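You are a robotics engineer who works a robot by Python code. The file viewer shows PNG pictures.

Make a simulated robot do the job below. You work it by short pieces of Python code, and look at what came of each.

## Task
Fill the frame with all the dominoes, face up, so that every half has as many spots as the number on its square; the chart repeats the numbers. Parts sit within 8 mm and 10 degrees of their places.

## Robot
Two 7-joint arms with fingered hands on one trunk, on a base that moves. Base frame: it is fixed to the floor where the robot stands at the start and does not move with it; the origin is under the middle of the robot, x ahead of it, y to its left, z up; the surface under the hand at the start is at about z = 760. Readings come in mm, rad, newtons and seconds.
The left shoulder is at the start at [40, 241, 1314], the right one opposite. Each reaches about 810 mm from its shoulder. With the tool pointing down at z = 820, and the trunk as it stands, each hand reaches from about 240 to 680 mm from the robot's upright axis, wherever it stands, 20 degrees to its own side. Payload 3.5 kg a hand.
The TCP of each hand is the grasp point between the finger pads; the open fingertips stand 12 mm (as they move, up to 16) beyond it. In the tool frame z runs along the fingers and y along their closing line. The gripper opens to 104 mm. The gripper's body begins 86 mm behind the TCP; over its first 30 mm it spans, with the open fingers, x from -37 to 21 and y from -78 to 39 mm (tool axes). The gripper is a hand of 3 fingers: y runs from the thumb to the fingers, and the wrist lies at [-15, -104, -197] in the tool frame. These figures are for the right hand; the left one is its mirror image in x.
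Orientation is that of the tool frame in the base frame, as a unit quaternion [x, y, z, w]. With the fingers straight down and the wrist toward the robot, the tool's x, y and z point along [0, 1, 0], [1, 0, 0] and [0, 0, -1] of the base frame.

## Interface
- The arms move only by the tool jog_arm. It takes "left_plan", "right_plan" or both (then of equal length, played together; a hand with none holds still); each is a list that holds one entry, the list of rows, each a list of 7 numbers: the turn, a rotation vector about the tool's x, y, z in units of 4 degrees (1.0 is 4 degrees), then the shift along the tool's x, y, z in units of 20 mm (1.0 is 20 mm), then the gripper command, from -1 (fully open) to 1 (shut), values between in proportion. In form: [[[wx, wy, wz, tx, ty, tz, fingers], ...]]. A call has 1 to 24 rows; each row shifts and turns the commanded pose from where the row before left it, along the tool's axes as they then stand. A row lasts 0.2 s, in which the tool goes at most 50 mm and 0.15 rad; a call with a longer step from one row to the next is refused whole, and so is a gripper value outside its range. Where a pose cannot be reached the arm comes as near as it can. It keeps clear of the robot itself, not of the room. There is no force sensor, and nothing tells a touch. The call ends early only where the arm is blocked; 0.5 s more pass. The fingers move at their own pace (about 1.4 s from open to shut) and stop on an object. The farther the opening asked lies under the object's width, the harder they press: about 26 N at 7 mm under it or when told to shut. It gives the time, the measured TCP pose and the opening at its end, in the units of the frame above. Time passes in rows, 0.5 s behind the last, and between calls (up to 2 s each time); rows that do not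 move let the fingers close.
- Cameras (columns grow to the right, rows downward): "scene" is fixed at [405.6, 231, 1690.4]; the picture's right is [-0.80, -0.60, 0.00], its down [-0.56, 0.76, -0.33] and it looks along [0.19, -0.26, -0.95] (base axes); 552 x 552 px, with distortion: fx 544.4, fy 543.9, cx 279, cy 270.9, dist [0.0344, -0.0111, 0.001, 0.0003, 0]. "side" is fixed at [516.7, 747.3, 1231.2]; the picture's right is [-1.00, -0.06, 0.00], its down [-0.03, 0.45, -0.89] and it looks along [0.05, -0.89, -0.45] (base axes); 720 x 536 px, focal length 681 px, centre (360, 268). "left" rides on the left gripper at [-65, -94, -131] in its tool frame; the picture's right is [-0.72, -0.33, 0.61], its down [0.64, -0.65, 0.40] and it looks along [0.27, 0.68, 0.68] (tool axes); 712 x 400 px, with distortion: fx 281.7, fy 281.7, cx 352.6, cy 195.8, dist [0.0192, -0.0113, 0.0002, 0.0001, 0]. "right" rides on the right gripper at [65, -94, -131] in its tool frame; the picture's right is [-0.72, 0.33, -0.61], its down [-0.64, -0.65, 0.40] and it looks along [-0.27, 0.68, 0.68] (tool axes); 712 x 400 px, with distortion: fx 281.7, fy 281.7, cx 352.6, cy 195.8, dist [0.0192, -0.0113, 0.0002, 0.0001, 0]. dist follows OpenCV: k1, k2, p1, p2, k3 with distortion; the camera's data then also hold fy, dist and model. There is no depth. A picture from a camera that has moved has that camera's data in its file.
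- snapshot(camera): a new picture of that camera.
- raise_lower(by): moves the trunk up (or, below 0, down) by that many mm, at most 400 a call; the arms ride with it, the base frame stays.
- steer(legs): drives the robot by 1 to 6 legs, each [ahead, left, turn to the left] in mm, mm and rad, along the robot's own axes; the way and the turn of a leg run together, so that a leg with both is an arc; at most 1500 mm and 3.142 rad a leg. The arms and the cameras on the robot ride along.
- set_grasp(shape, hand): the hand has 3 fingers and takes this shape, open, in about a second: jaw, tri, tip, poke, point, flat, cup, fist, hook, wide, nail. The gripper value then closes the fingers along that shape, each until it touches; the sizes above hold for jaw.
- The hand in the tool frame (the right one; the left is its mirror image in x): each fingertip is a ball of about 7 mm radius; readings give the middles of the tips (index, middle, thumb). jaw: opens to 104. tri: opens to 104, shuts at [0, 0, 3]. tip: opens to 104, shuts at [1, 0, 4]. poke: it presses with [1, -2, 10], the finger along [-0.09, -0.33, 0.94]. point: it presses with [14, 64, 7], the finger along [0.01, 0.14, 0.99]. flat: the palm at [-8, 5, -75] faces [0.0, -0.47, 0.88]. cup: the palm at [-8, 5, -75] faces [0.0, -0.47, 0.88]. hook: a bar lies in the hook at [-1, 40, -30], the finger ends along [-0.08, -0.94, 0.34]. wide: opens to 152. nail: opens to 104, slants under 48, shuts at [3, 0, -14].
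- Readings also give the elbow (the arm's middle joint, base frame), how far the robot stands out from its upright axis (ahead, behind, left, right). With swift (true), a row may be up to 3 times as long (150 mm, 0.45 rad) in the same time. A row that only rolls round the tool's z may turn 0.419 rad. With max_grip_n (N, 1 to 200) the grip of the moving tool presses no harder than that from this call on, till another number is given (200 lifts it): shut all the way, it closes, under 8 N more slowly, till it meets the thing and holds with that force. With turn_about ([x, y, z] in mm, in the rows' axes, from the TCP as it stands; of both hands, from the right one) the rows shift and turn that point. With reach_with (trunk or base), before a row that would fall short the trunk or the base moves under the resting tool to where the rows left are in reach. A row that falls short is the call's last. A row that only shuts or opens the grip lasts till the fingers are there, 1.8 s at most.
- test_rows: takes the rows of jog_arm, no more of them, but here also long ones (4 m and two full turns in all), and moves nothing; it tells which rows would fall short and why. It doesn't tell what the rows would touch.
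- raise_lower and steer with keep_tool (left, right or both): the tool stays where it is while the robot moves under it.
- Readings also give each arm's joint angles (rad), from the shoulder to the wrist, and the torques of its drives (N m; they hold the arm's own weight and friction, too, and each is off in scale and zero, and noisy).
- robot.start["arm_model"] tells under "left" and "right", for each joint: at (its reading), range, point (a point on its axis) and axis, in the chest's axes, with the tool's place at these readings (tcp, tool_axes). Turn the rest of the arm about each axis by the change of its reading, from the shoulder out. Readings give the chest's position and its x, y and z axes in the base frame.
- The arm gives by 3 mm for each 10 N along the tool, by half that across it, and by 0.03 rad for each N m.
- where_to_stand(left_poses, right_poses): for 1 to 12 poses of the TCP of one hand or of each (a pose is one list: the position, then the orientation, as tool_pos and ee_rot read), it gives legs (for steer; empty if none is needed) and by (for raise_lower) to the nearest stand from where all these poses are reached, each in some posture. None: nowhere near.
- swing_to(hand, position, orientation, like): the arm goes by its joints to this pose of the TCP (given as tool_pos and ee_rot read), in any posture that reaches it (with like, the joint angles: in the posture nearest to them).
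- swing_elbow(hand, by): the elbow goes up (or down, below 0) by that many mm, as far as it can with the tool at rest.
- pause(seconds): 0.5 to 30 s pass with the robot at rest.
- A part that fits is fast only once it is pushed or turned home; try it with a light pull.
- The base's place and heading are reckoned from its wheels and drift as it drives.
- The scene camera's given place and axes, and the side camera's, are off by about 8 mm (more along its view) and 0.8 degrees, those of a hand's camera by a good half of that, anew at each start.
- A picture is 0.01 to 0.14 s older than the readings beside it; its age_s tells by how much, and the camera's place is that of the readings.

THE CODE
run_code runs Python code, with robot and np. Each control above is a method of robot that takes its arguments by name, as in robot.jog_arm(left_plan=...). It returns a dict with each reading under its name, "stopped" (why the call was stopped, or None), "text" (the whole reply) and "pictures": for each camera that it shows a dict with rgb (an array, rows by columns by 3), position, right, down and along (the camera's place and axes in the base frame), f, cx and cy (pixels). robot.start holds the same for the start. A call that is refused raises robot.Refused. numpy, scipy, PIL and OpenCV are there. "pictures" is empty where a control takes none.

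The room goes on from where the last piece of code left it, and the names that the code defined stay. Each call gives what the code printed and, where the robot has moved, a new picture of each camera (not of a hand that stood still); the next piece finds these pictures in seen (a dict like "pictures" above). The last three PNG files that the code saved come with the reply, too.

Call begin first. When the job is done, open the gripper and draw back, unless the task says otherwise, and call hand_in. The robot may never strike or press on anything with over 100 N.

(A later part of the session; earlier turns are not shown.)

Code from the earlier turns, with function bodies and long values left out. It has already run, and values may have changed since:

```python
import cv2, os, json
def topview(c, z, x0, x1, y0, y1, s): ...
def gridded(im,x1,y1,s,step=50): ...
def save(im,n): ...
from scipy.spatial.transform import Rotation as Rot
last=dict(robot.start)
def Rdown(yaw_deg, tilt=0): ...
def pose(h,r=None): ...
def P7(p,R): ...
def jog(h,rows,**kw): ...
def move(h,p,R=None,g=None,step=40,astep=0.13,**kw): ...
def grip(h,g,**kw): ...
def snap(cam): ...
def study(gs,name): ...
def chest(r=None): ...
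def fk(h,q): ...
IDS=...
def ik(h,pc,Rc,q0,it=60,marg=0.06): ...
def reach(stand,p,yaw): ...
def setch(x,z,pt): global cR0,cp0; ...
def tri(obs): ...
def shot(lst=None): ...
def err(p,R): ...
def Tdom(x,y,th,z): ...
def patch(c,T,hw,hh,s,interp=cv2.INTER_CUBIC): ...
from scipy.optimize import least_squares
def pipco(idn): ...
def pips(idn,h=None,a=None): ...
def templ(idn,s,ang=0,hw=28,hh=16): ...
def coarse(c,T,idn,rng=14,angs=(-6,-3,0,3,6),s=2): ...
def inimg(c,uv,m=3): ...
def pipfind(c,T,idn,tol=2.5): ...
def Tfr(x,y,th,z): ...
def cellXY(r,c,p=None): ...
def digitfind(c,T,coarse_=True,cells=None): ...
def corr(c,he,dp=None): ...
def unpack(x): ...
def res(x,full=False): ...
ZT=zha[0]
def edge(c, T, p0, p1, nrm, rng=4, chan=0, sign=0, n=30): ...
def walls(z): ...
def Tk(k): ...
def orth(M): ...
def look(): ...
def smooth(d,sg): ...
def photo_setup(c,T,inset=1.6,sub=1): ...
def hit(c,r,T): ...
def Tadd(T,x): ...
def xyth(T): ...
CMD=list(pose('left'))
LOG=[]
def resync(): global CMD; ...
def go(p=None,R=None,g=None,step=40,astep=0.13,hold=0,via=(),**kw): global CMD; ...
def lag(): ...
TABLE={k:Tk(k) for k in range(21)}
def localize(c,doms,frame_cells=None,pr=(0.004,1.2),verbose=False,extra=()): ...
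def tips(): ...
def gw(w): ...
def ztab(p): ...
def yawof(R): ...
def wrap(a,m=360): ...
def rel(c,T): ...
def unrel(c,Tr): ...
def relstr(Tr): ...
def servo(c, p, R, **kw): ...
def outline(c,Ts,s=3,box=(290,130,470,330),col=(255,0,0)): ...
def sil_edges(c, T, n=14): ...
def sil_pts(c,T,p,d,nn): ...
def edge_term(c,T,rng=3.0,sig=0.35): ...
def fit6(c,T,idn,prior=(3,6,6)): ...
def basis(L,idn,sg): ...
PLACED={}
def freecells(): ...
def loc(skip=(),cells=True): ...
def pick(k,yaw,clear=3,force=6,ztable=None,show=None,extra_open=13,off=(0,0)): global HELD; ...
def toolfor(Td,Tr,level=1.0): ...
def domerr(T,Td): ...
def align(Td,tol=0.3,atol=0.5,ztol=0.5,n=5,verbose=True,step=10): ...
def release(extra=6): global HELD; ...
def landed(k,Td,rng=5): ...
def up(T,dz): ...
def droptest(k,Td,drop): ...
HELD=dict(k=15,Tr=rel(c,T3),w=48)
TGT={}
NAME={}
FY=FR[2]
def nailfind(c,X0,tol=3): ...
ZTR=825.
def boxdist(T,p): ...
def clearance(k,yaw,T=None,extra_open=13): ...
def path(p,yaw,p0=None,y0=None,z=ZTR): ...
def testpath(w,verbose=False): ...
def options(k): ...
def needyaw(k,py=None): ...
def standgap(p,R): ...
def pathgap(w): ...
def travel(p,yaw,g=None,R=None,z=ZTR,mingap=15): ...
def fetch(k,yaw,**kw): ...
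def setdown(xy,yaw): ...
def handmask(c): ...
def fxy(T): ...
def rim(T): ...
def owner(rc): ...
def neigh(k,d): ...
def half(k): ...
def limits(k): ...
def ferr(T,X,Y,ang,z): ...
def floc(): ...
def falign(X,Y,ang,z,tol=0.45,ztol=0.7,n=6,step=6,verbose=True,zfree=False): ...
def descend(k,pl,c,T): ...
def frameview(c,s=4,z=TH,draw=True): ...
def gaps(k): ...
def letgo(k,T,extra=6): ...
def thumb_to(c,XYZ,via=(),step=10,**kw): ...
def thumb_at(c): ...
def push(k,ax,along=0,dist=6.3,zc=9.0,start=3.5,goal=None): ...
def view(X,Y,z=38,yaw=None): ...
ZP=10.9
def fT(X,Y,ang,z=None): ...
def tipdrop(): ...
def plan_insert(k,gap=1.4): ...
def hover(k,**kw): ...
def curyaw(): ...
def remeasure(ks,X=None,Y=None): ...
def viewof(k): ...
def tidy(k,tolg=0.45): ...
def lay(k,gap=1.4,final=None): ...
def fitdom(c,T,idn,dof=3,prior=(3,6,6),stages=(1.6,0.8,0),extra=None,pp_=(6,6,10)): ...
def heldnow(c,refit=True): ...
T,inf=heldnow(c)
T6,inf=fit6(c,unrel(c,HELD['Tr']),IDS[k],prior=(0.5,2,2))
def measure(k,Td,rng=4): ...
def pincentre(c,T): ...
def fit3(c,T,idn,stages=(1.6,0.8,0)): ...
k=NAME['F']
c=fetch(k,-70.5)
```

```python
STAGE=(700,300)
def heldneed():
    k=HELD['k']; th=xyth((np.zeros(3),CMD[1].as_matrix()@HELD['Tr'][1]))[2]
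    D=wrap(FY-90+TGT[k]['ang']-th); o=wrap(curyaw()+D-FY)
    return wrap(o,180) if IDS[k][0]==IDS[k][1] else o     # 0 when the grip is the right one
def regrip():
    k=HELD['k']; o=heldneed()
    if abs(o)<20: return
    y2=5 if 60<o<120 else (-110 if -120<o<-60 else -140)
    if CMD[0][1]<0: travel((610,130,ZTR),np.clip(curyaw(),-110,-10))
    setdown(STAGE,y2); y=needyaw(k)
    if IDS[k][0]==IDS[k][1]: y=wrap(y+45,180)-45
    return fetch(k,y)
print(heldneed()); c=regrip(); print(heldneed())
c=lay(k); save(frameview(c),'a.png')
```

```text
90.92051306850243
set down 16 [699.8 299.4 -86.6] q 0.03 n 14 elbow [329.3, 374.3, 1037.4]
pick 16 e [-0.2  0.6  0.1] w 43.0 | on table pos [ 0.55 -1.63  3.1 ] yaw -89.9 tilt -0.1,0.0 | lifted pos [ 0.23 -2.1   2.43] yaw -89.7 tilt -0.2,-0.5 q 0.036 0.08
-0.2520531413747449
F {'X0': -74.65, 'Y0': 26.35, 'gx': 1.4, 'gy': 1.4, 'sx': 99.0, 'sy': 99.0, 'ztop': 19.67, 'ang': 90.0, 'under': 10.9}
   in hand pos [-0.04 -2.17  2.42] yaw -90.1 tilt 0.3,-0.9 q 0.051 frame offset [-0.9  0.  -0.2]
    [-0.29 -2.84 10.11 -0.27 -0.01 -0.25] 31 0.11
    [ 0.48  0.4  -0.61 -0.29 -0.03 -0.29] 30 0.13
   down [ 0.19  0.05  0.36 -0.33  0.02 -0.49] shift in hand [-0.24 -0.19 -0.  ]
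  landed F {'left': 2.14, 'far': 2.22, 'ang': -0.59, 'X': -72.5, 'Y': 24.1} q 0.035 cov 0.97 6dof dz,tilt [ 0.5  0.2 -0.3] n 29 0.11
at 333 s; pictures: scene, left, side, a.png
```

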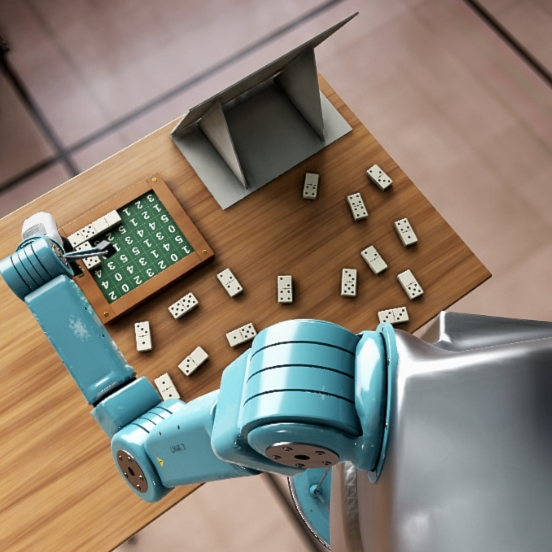

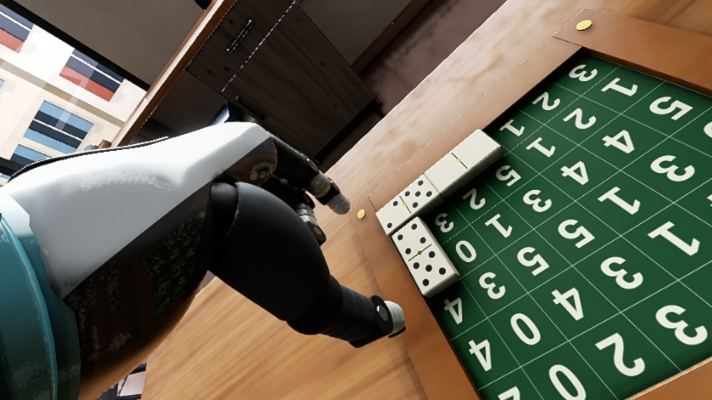

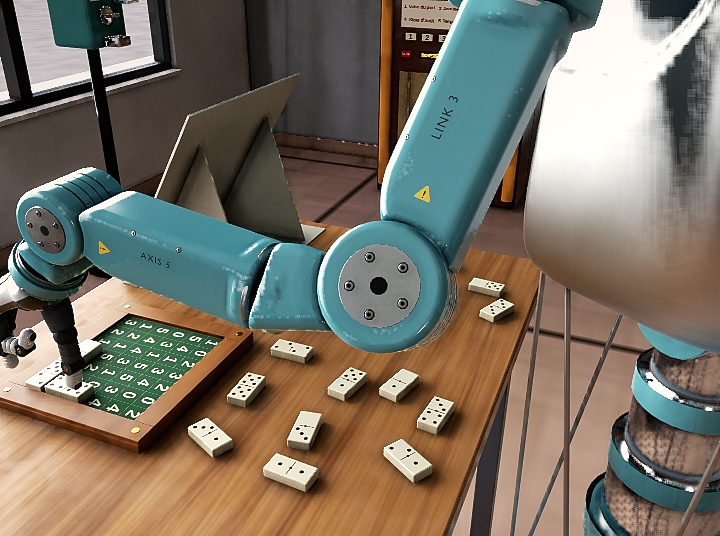

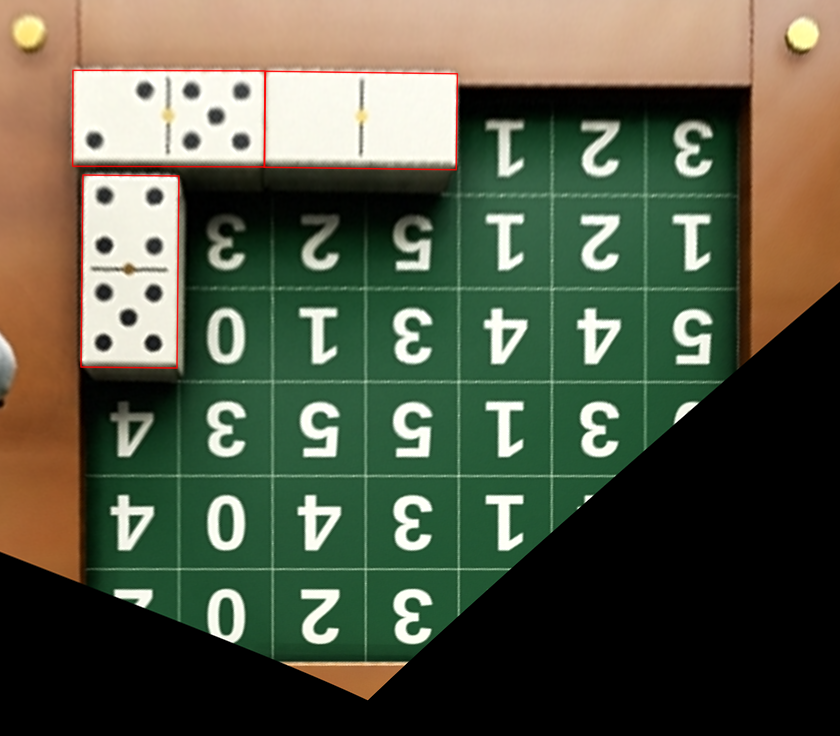

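```python
def expect(k,ax):
    hx,hy=half(k); F=fxy(PLACED[k]); l,r,f,n=limits(k)
    PLACED[k]=fT(l+hx+0.1,F[1],F[2]) if ax=='X' else fT(F[0],f-hy-0.1,F[2])
def tidy(k,tolg=0.45):
    for it in range(2):
        g=gaps(k); did=False
        for ax in ('XY' if TGT[k]['vert']==(it==0) else 'YX'):
            longside=(ax=='X')==TGT[k]['vert']
            if (g['left' if ax=='X' else 'far']>tolg or (abs(g['ang'])>1.0 and longside)) and None not in neigh(k,(0,1) if ax=='X' else (1,0)):
                push(k,ax); expect(k,ax); did=True
        if not did: break
        viewof(k); c=remeasure([k]+[j for j in neigh(k,(-1,0)) if j is not None]); tolg=0.6
def do(name,yaw,gap=1.4,**kw):
    k=NAME[name]; T=TABLE[k]
    if T[0][1]<20: travel((620,110,ZTR),np.clip(yaw,-110,-30))
    y=yaw+wrap(xyth(T)[2]-yaw,90); fetch(k,y,**kw); regrip(); c=lay(k,gap=gap)
    if not c['flat']: save(frameview(c),'a.png'); raise RuntimeError('not flat?')
    tidy(k); c=floc(); save(frameview(c),'a.png'); return c
tidy(k)
print(standgap(np.r_[TABLE[NAME['G']][0][:2],774],Rdown(-15)),standgap(np.r_[TABLE[NAME['G']][0][:2],774],Rdown(-105)))
c=do('G',-105)
```

```text
push F X start err [0.3 0.7 0.6] end err [ 2.6 -0.4 -0.1]
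  push F Y start err [-0.7  0.9 -0. ] end err [ 0.8 -0.2 -0.1]
   {'F': (0.2, 0.01, 0.27, -74.4, 26.5), 'A': (-0.07, -0.21, 0.02, -62.7, 62.5)} n 21 0.11 [-0.2 -0.3 -0.5]
43.05773122567109 79.06555394038435
pick 11 e [-0.3  0.5  0.6] w 19.6 | on table pos [-0.54 -1.69  3.83] yaw 179.6 tilt 0.1,-0.2 | lifted pos [-0.72 -2.07  3.59] yaw 179.6 tilt -0.1,-0.2 q 0.047 0.27
set down 11 [693.6 294.6 141. ] q 0.032 n 19 elbow [540.3, 408.9, 1105.5]
pick: odd fit 11 0.13196448981761932 {'q': 0.03787387256548724, 'cov': np.float64(0.6480348064713709), 'x': array([ -0.996,   2.753, -25.908]), 'sd': array([0.117, 0.132, 0.549]), 'co': array([ 1.01 ,  0.058,  0.044,  0.894, -0.05 ,  0.044, -0.14 , -0.108, -0.031]), 'n': 1292} [-7.991 -3.505  0.   ]
Traceback (most recent call last):
  File "code42", line 17, in do
    y=yaw+wrap(xyth(T)[2]-yaw,90); fetch(k,y,**kw); regrip(); c=lay(k,gap=gap)
                                                    ~~~~~~^^
  File "code41", line 14, in regrip
    return fetch(k,y)
  File "code31", line 33, in fetch
    return pick(k,yaw,**kw)
  File "code26", line 22, in pick
    if inf['q']>0.08 or np.linalg.norm(T1[0]-T[0])>4: print('pick: odd fit',k,sc,inf,T1[0]-T[0]); raise RuntimeError
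                                                                                                  ^^^^^^^^^^^^^^^^^^
RuntimeError
at 373 s; pictures: scene, left, side
```

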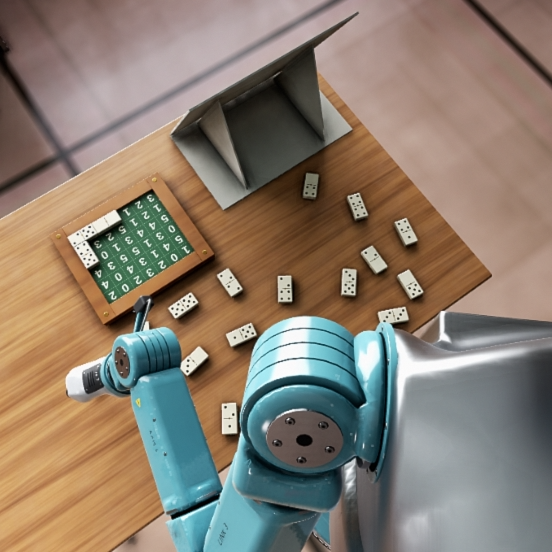

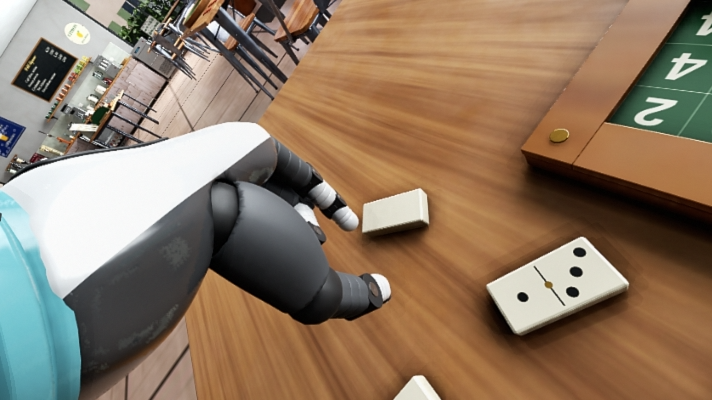

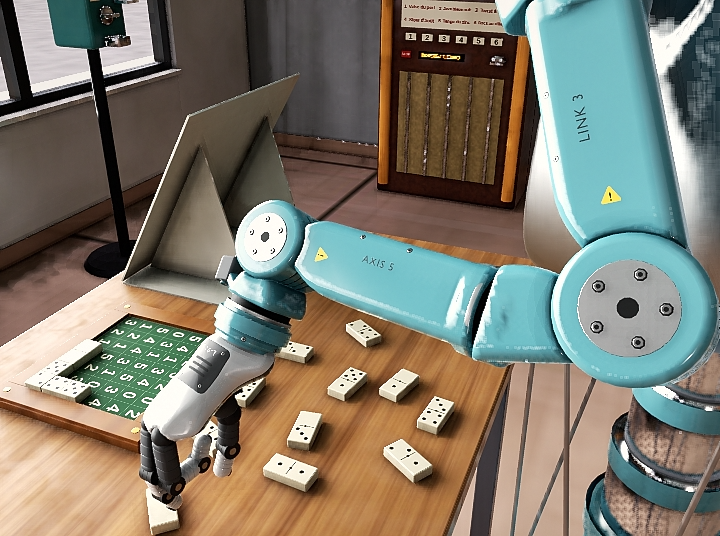

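```python
print(last['left_tool_pos'],last['left_gripper_width'],tips())
c1=loc(skip=(11,)); travel((700,290,830),-20,g=gw(90)); c2=loc(skip=(11,))
TABLE.pop(11,None)
ims=[gridded(topview(c,771.6,640,780,240,380,4),780,380,4,20) for c in(c1,c2)]
save(np.hstack(ims),'a.png')
for p,R,pm,Rm in LOG[-22:]: print(p.round(1),round(yawof(R),1),(pm-p).round(1),np.degrees((Rm*R.inv()).as_rotvec()).round(1))
```

```text
[691.6, 296.9, 795.2] 37.7 [[  0.   25.    3.8]
 [  7.2  -3.5 -46.6]
 [ -0.3 -26.3   3.8]]
[908.2 117.  805.9] -19.6 [-2.7  4.   2.3] [-0.4 -0.1  0.3]
[880.2 151.1 806.9] -19.6 [-3.4  3.3  2.2] [-0.4 -0.1  0.3]
[884.3 148.9 791. ] -19.6 [-2.6  3.3  1.3] [-0.4 -0.1  0.3]
[889.7 146.2 791.1] -19.6 [-3.7  2.4  3. ] [-0.4 -0.1  0.3]
[886.9 147.2 807.1] -19.6 [-2.4  2.3  2.3] [-0.4 -0.1  0.3]
[887.7 172.  810.6] -19.6 [-2.8  1.8  3.3] [-0.3 -0.4  0.1]
[620. 110. 825.] -105.0 [-2.3  2.7  2.8] [-0.  -0.3 -0.2]
[ 541.1 -284.1  792.6] -105.0 [-3.1  1.1  2.6] [ 0.   0.  -0.2]
[ 543.6 -286.3  771.3] -105.0 [-2.6  0.2  2. ] [ 0.1 -0.  -0.2]
[ 543.4 -286.1  771.9] -105.0 [-3.   1.8  2.3] [ 0.2 -0.1 -0.2]
[ 543.6 -286.6  771.3] -105.1 [-1.8  0.5  3.8] [-0.1 -0.3  0. ]
[ 543.6 -286.6  771.3] -105.1 [-2.7  0.4  2.6] [-0.1 -0.3  0. ]
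[ 543.6 -286.6  795.3] -105.1 [-2.4  1.4  3.5] [-0.1 -0.3  0. ]
[610. 130. 825.] -105.1 [-1.7  0.3  2.5] [-0.3 -0.2  0.1]
[698.9 298.1 786.1] -140.0 [-0.8  1.   0.7] [-0.4 -0.2  0.1]
[701.7 297.2 774.9] -140.1 [-1.1  0.2  8.3] [ 0.2 -0.4 -0.3]
[701.7 297.2 774.9] -140.1 [-0.4  1.1  7.6] [ 0.7 -1.2 -0.3]
[701.7 297.2 794.9] -140.1 [-2.7  0.6  1.6] [-0.1 -0.2 -0.1]
[701.7 297.2 825. ] -140.1 [-3.3  1.6  1.4] [-0.1 -0.3 -0.3]
[693.6 294.6 792.8] 51.0 [-2.   2.3  2.4] [-0.5 -0.3  0.3]
[693.6 294.6 825. ] 51.0 [-1.4  0.6  1.8] [-0.5 -0.4  0.2]
[700. 290. 830.] -20.0 [-2.9  1.7  1.1] [-0.1 -0.1  0. ]
at 377 s; pictures: scene, left, side, a.png
```

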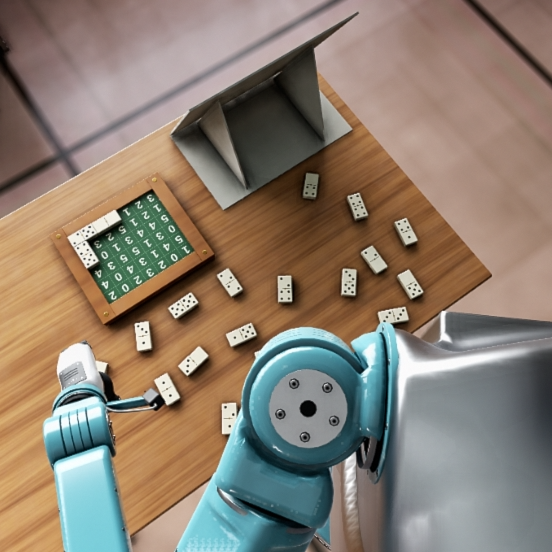

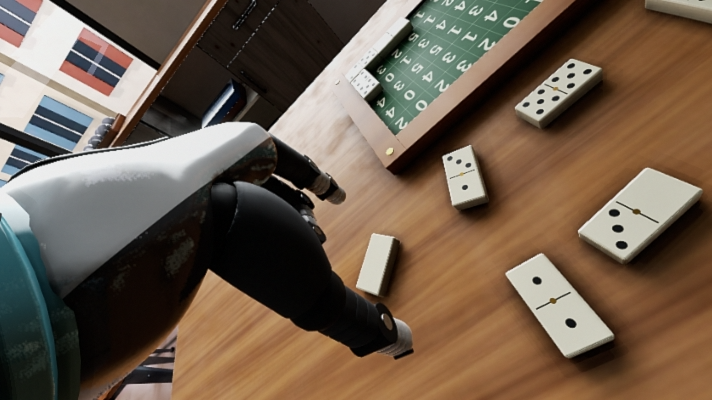

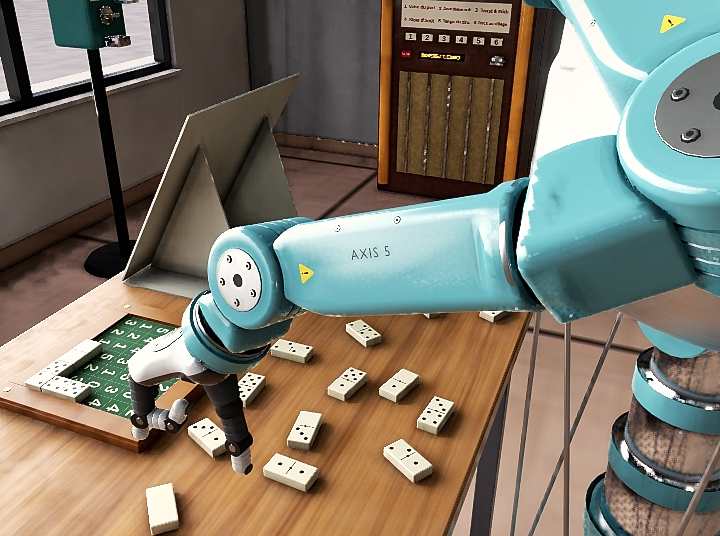

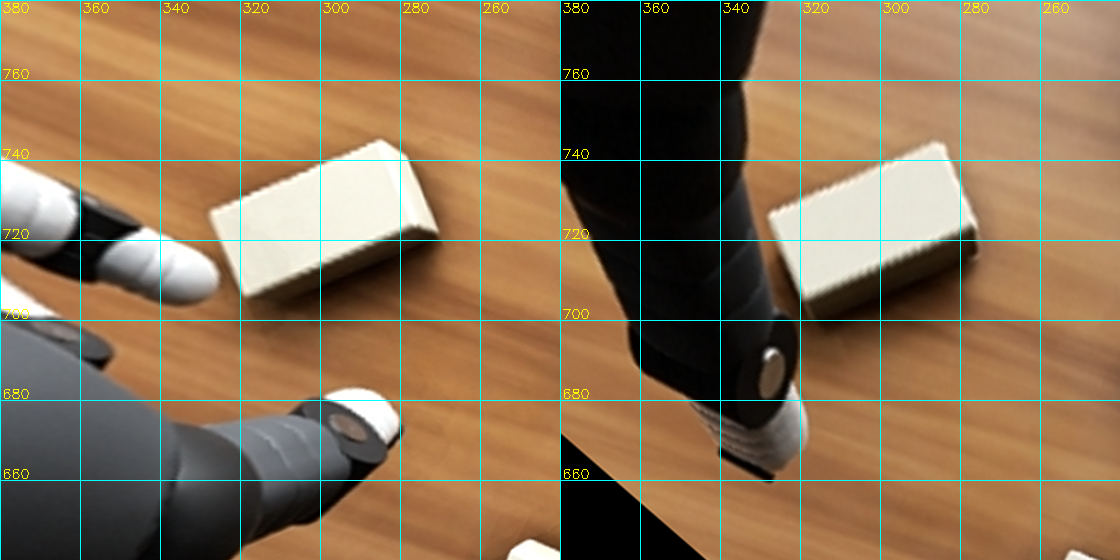

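```python
def fitedges(c,T,rngs=(5,3,2)):
    for rng in rngs:
        f=edge_term(c,T,rng); S=least_squares(lambda x:np.r_[f(Tadd(T,x)),x/10],np.zeros(3)); T=Tadd(T,S.x)
    r=f(T,True)[0]; return T,float(np.median(abs(r))),len(r)
for c in(c1,c2):
    T,e,n=fitedges(c,Tdom(725,302.5,113.5,771.7)); print(xyth(T),e,n)
TG=T
QP=np.array([0,-1.5,3.5])
def Rroll(yaw,phi): return Rdown(yaw)*Rot.from_euler('y',phi,degrees=True)
def rp(P,yaw,phi): R=Rroll(yaw,phi); return np.array(P,float)-R.apply(QP),R
zt=ZT-ZP
yw=xyth(TG)[2]-180
for a,b in((45,-45),(-45,45)):
  for spot,y2 in(((690,310),-20),((680,320),-40),((690,310),0)):
    w=[rp(np.r_[TG[0][:2],830],yw,a),rp(np.r_[TG[0][:2],zt+8.3],yw,a),rp(np.r_[TG[0][:2],820],yw,a),rp(np.r_[spot,820],y2,b),rp(np.r_[spot,zt+12],y2,b),rp(np.r_[spot,820],y2,b),rp(np.r_[spot,820],y2,a),rp(np.r_[spot,zt+12],y2,a),rp(np.r_[spot,820],y2,a),rp(np.r_[spot,820],y2,b),rp(np.r_[spot,zt+8],y2,b)]
    print(a,spot,y2,testpath(w))
```

```text
[725.355 301.796 112.888] 0.0790651382002625 46
[725.166 301.933 113.008] 0.0860540173014016 41
45 (690, 310) -20 True
45 (680, 320) -40 True
45 (690, 310) 0 True
-45 (690, 310) -20 False
-45 (680, 320) -40 False
-45 (690, 310) 0 False
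at 377 s; pictures: scene, side
```

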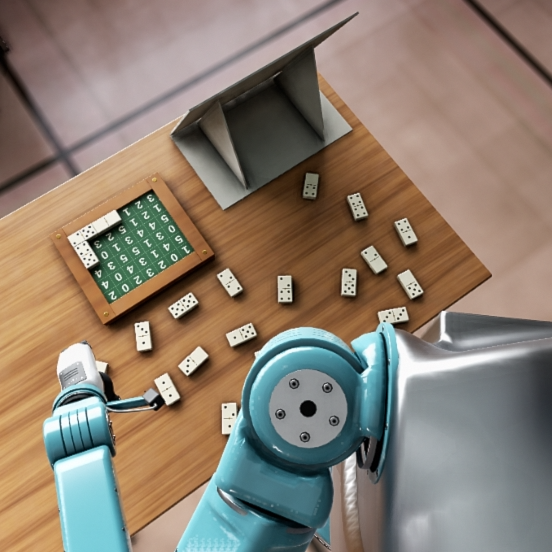

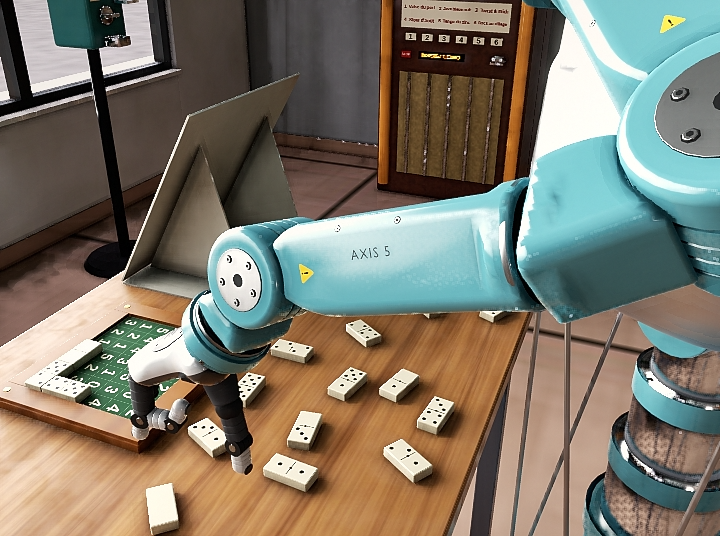

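```python
P0=np.r_[TG[0][:2],zt+8.8]
p,R=rp(P0+[0,0,55],yw,40); go(p,R,g=gw(64),hold=1)
p,R=rp(P0+[0,0,18],yw,40); go(p,R,step=15,hold=1); c=loc(); print(c['n'],c['rms'],c['tp']-p,last['left_elbow'])
p,R=rp(P0+[0,0,3],yw,40); servo(c,p,R,step=6,hold=1); c=loc(); print(c['n'],c['rms'],c['tp']-p,c['dp'])
print((c['tp']+tips()@c['tR'].T)-P0); save(outline(c,[TG],5),'a.png')
```

```text
6 0.04671218770799965 [-2.976  1.423  2.066] [366.0, 438.8, 1118.7]
5 0.11009163516968642 [ 0.549 -0.389  0.28 ] [ 0.001  0.    -0.    -1.15  -0.234 -0.226]
[[ 16.431 -37.979   1.766]
 [-23.508  -7.702  48.191]
 [-14.937  35.507   3.088]]
at 381 s; pictures: scene, left, side, a.png
```

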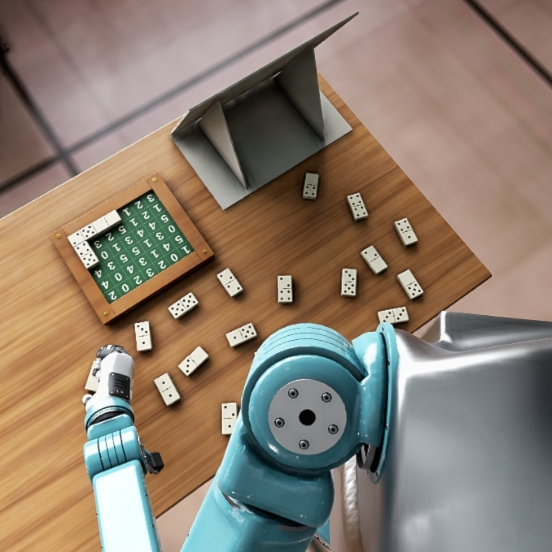

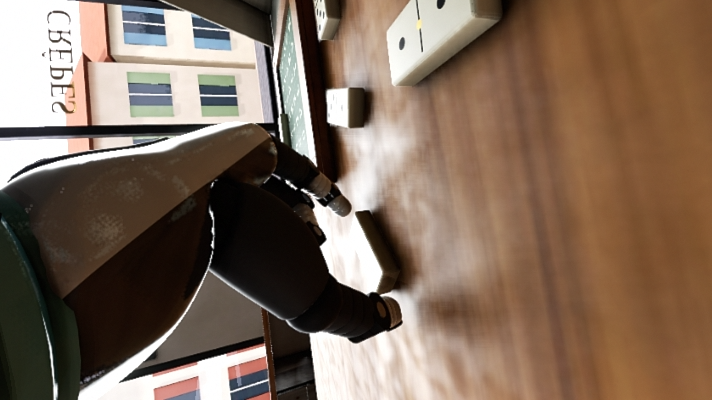

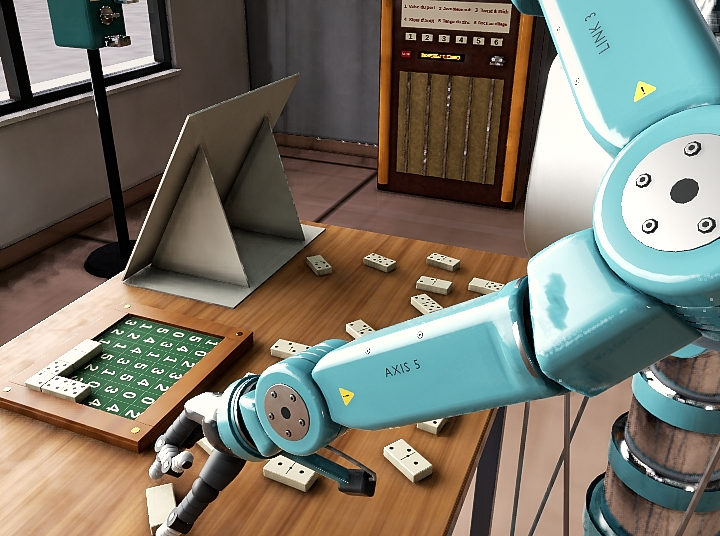

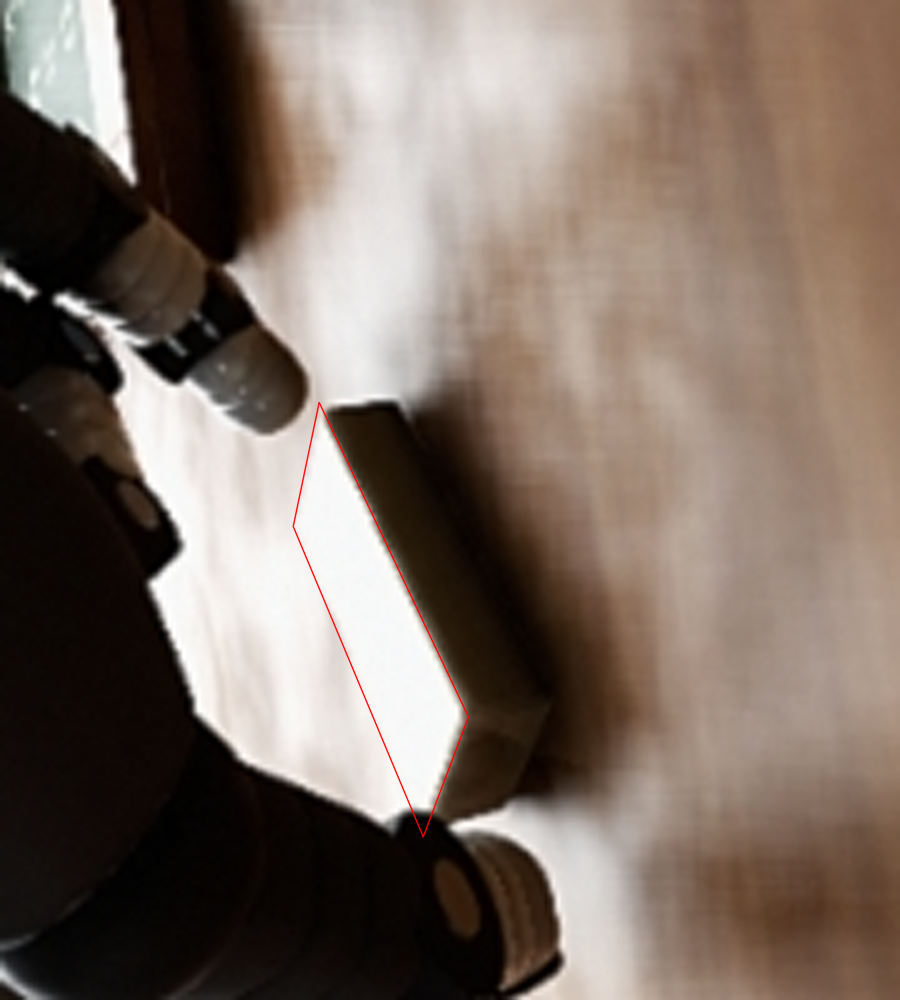

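```python
p,R=rp(P0-[0,0,0.3],yw,40); servo(c,p,R,hold=1); c=loc(); print(c['tp']-p)
grip('left',1,max_grip_n=8); go(hold=1); c=loc(); Tr=rel(c,TG); print(last['left_gripper_width'],tips()); ims=[outline(c,[TG])]
go(CMD[0]+[0,0,32],step=8,hold=1); c=loc(); ims.append(outline(c,[unrel(c,Tr)])); print(last['left_gripper_width'])
SPOT=np.array([690,310.])
go(*rp(np.r_[SPOT,805],-20,-50),via=[rp(np.r_[SPOT,805],-40,0)],astep=0.1,hold=1); c=loc(); ims.append(outline(c,[unrel(c,Tr)])); print(last['left_gripper_width'],last['left_elbow'])
save(np.hstack(ims),'a.png')
```

```text
[-0.977 -0.361 -0.625]
41.1 [[  0.5  26.5   4.1]
 [  9.   -3.8 -56.2]
 [  0.5 -31.8   2.8]]
40.8
41.9 [418.3, 406.0, 1053.9]
at 389 s; pictures: scene, left, side, a.png
```

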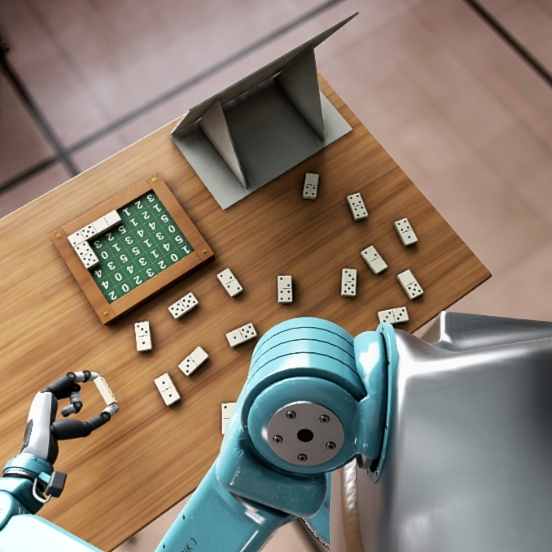

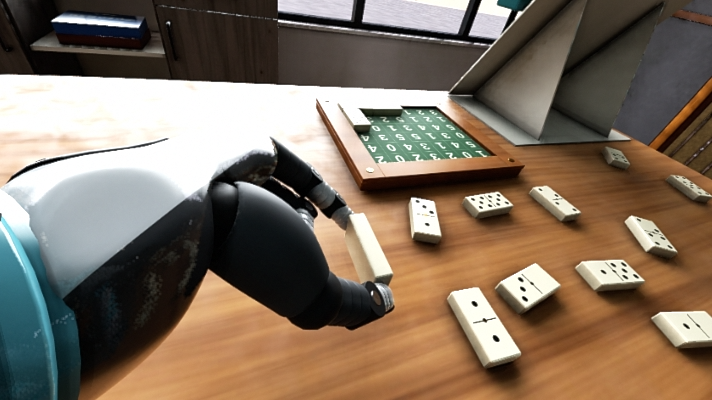

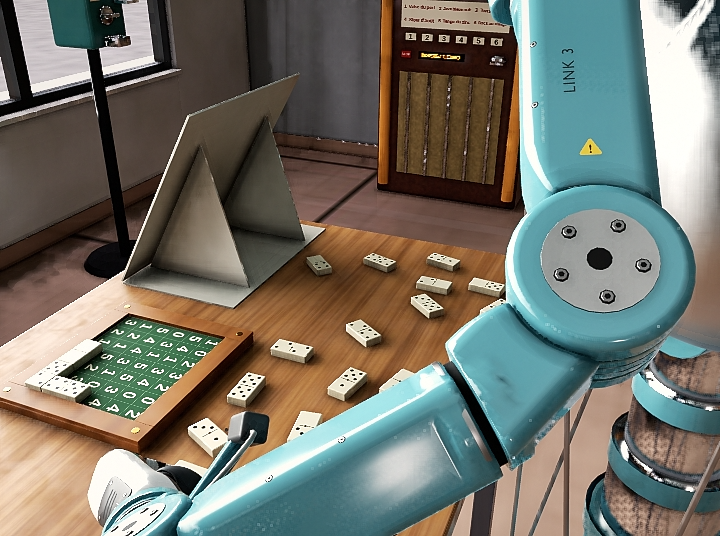

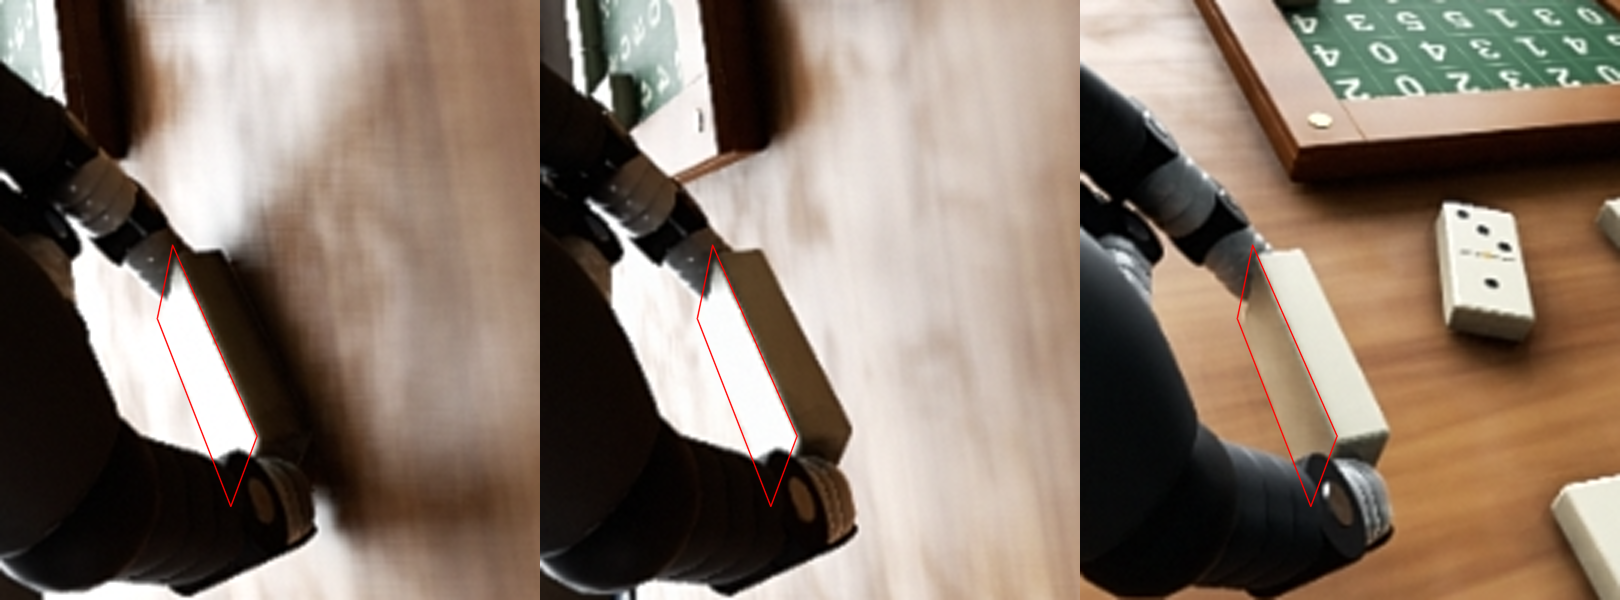

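```python
T=unrel(c,Tr); print(T[0],T[1])
go(CMD[0]-[0,0,T[0][2]-(zt+12+5)],step=8,hold=1); c=loc(); T=unrel(c,Tr); print(T[0]-zt*np.array([0,0,1]),c['n'])
go(CMD[0]-[0,0,T[0][2]-(zt+12+0.2)],step=2.5,hold=1); c=loc(); T=unrel(c,Tr); print(T[0]-zt*np.array([0,0,1]))
grip('left',gw(64)); go(hold=1); c=loc(); ims=[outline(c,[T])]
go(CMD[0]+[0,0,35],step=8,hold=1); c=loc(); ims.append(outline(c,[T]))
TS=T; save(np.hstack(ims),'a.png')
```

```text
[688.445 312.448 806.318] [[-0.941 -0.008  0.338]
 [ 0.338  0.007  0.941]
 [-0.01   1.    -0.003]]
[688.979 311.986  17.379] 38
[688.855 312.508  12.168]
at 395 s; pictures: scene, left, side, a.png
```

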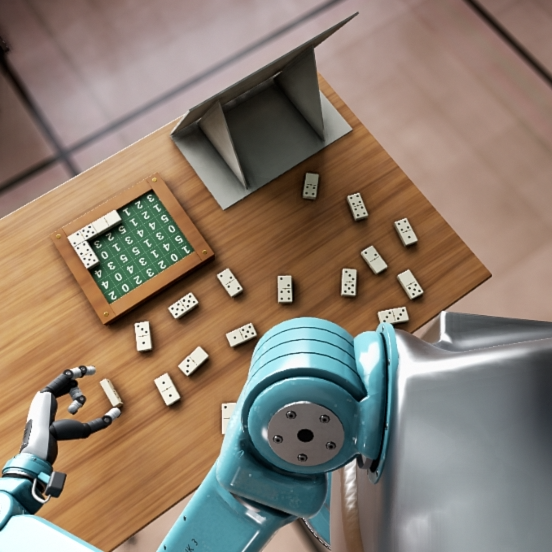

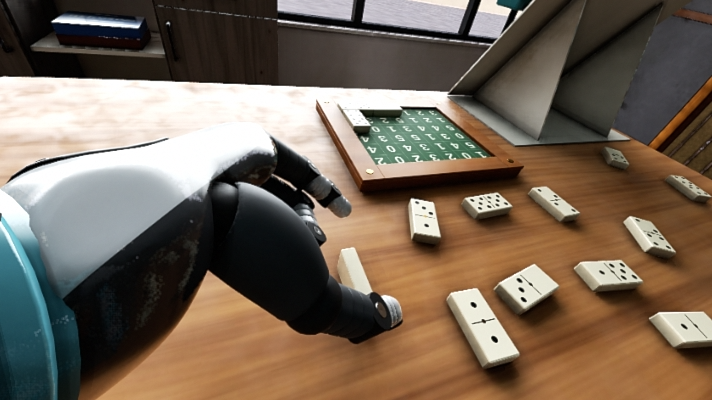

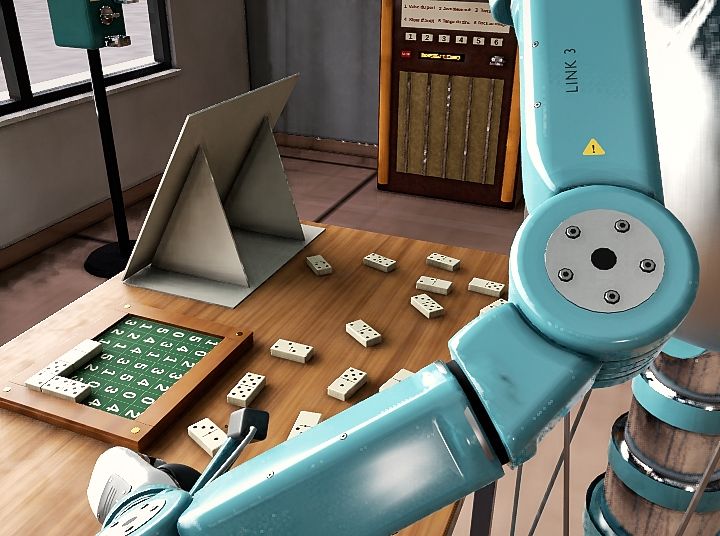

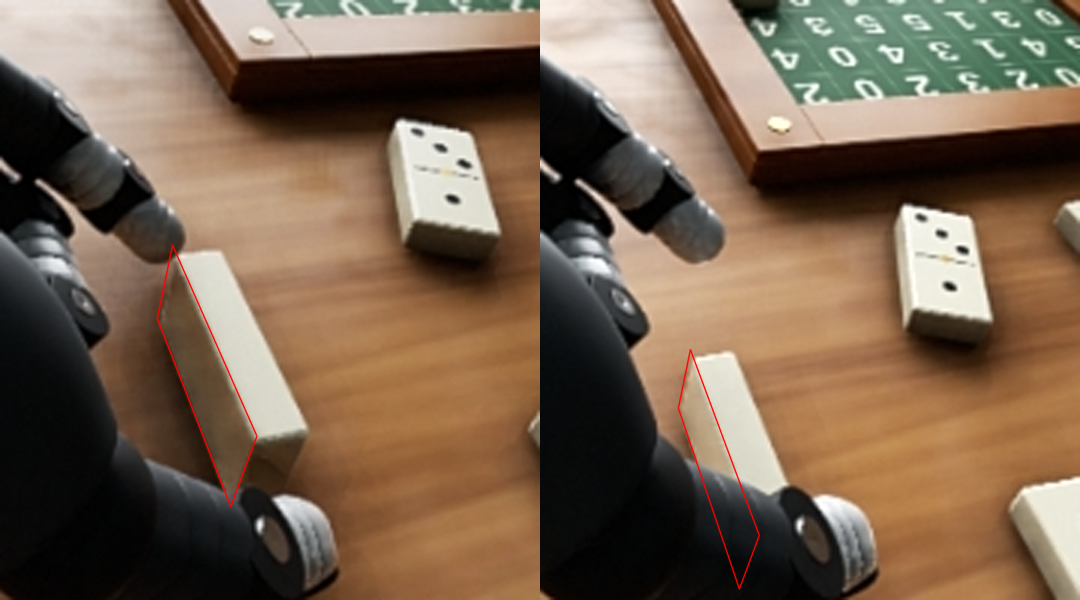

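```python
k=11; nb=TS[1][:,2].copy(); nb[2]=0; nb/=np.linalg.norm(nb); Pf=TS[0]-ZP*nb; Pf[2]=zt+12
P0=Pf+3.6*nb
go(*rp(P0+[0,0,38],-20,40),via=[rp(P0+[0,0,42],-20,0)],astep=0.1,hold=1); c=loc(); print(last['left_elbow'],c['n'])
best=None
for sg in(1,-1):
    n=-nb; v=np.array([0,0,sg*1.]); Tt=(Pf,np.c_[np.cross(v,n),v,n]); sc,T1=coarse(c,Tt,IDS[k],rng=4,angs=(0,)); T1,inf=fitdom(c,T1,IDS[k]); print(sc,inf['q'],inf['cov'],T1[0]-Pf)
    if best is None or inf['q']<best[0]: best=(inf['q'],Tt)
TP=best[1]; ims=[outline(c,[TP],3,(300,130,480,330))]
p,R=rp(P0+[0,0,4],-20,40); servo(c,p,R,step=8,hold=1); c=loc(); print(c['tp']-p,c['n'])
p,R=rp(P0,-20,40); servo(c,p,R,step=8,hold=1); c=loc(); print(c['tp']-p,c['n']); ims.append(outline(c,[TP]))
save(np.hstack(ims),'a.png')
```

```text
[312.4, 368.6, 1040.5] 10
0.20161890983581543 0.09992456512612066 0.9319783210827635 [-1.924  0.693 -0.032]
0.2037137746810913 0.03700498962737469 0.9505717272209234 [-1.927  0.694 -0.028]
[0.008 0.312 0.159] 5
[-0.085  0.024 -0.021] 4
at 400 s; pictures: scene, left, side, a.png
```

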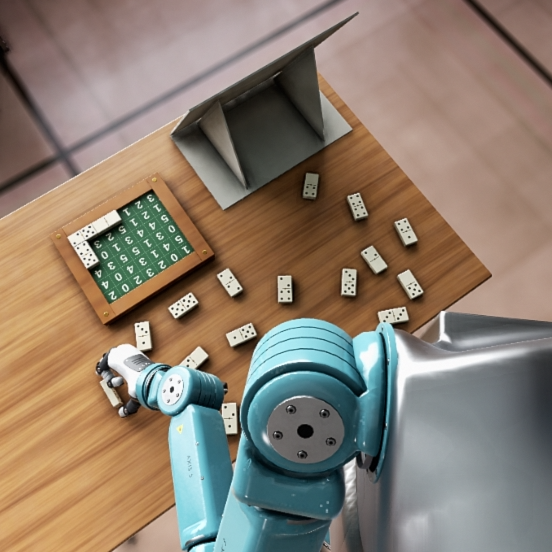

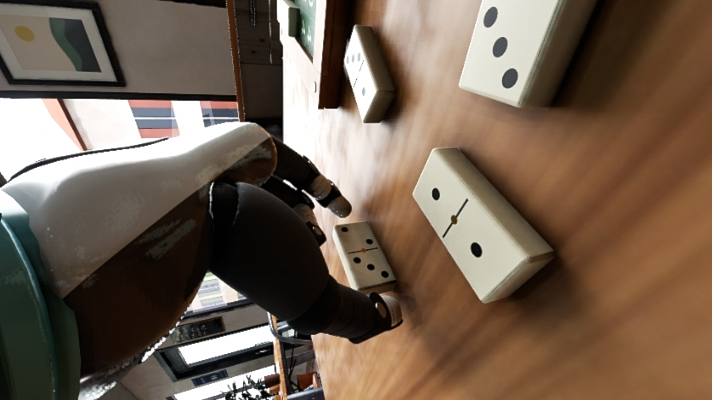

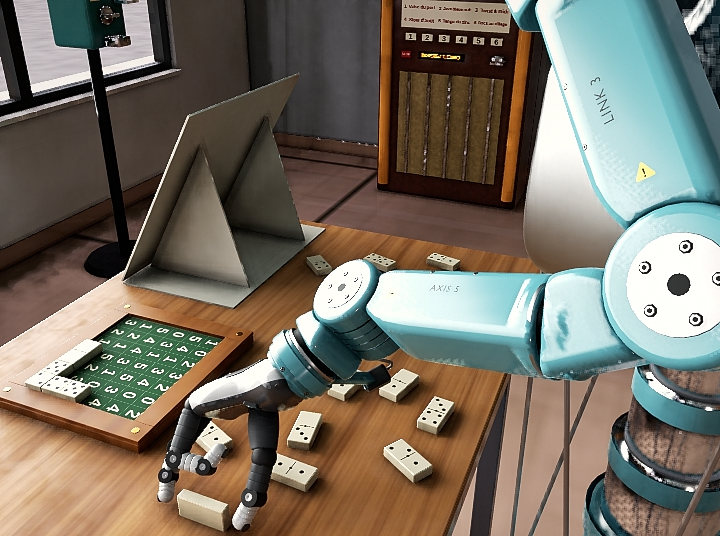

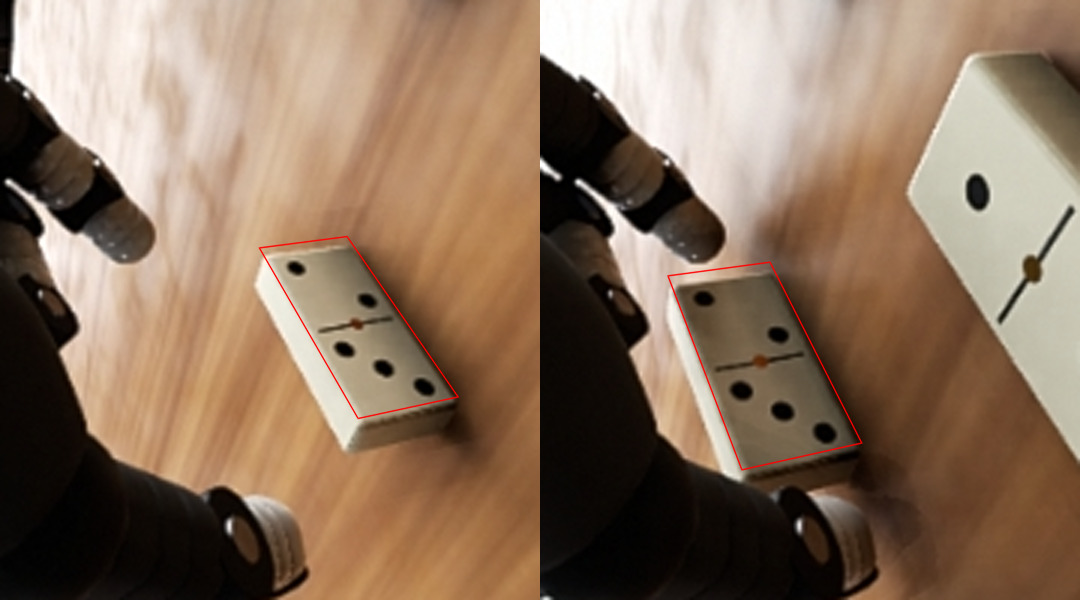

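```python
T1,inf=fitdom(c,TP,IDS[k]); d=T1[0]-TP[0]; d[2]=0; print(d); go(CMD[0]+d,hold=1)
grip('left',1,max_grip_n=8); go(hold=1); c=loc(); T1,inf=fitdom(c,T1,IDS[k]); Tr=rel(c,T1); print(last['left_gripper_width'],inf['q']); ims=[outline(c,[T1])]
go(CMD[0]+[0,0,30],step=8,hold=1)
w=[rp((685,310,805),-35,0),rp((680,310,800),-55,-50),rp((680,310,768),-55,-50)]; print(testpath(w,True))
y2=-55 if testpath(w) else -30
go(*rp((680,310,795),y2,-50),via=[w[0]],astep=0.1,hold=1); c=loc(); T,inf=fit6(c,unrel(c,Tr),IDS[k],prior=(1,5,5)); print(T,inf['q'],last['left_gripper_width']); ims.append(outline(c,[T]))
save(np.hstack(ims),'a.png')
```

```text
[-2.045  0.737  0.   ]
42.6 0.0636502281041711
True
(array([675.841, 310.437, 800.001]), array([[-0.571, -0.821, -0.023],
       [ 0.821, -0.571,  0.019],
       [-0.029, -0.008,  1.   ]])) 0.04011177788727428 42.7
at 409 s; pictures: scene, left, side, a.png
```

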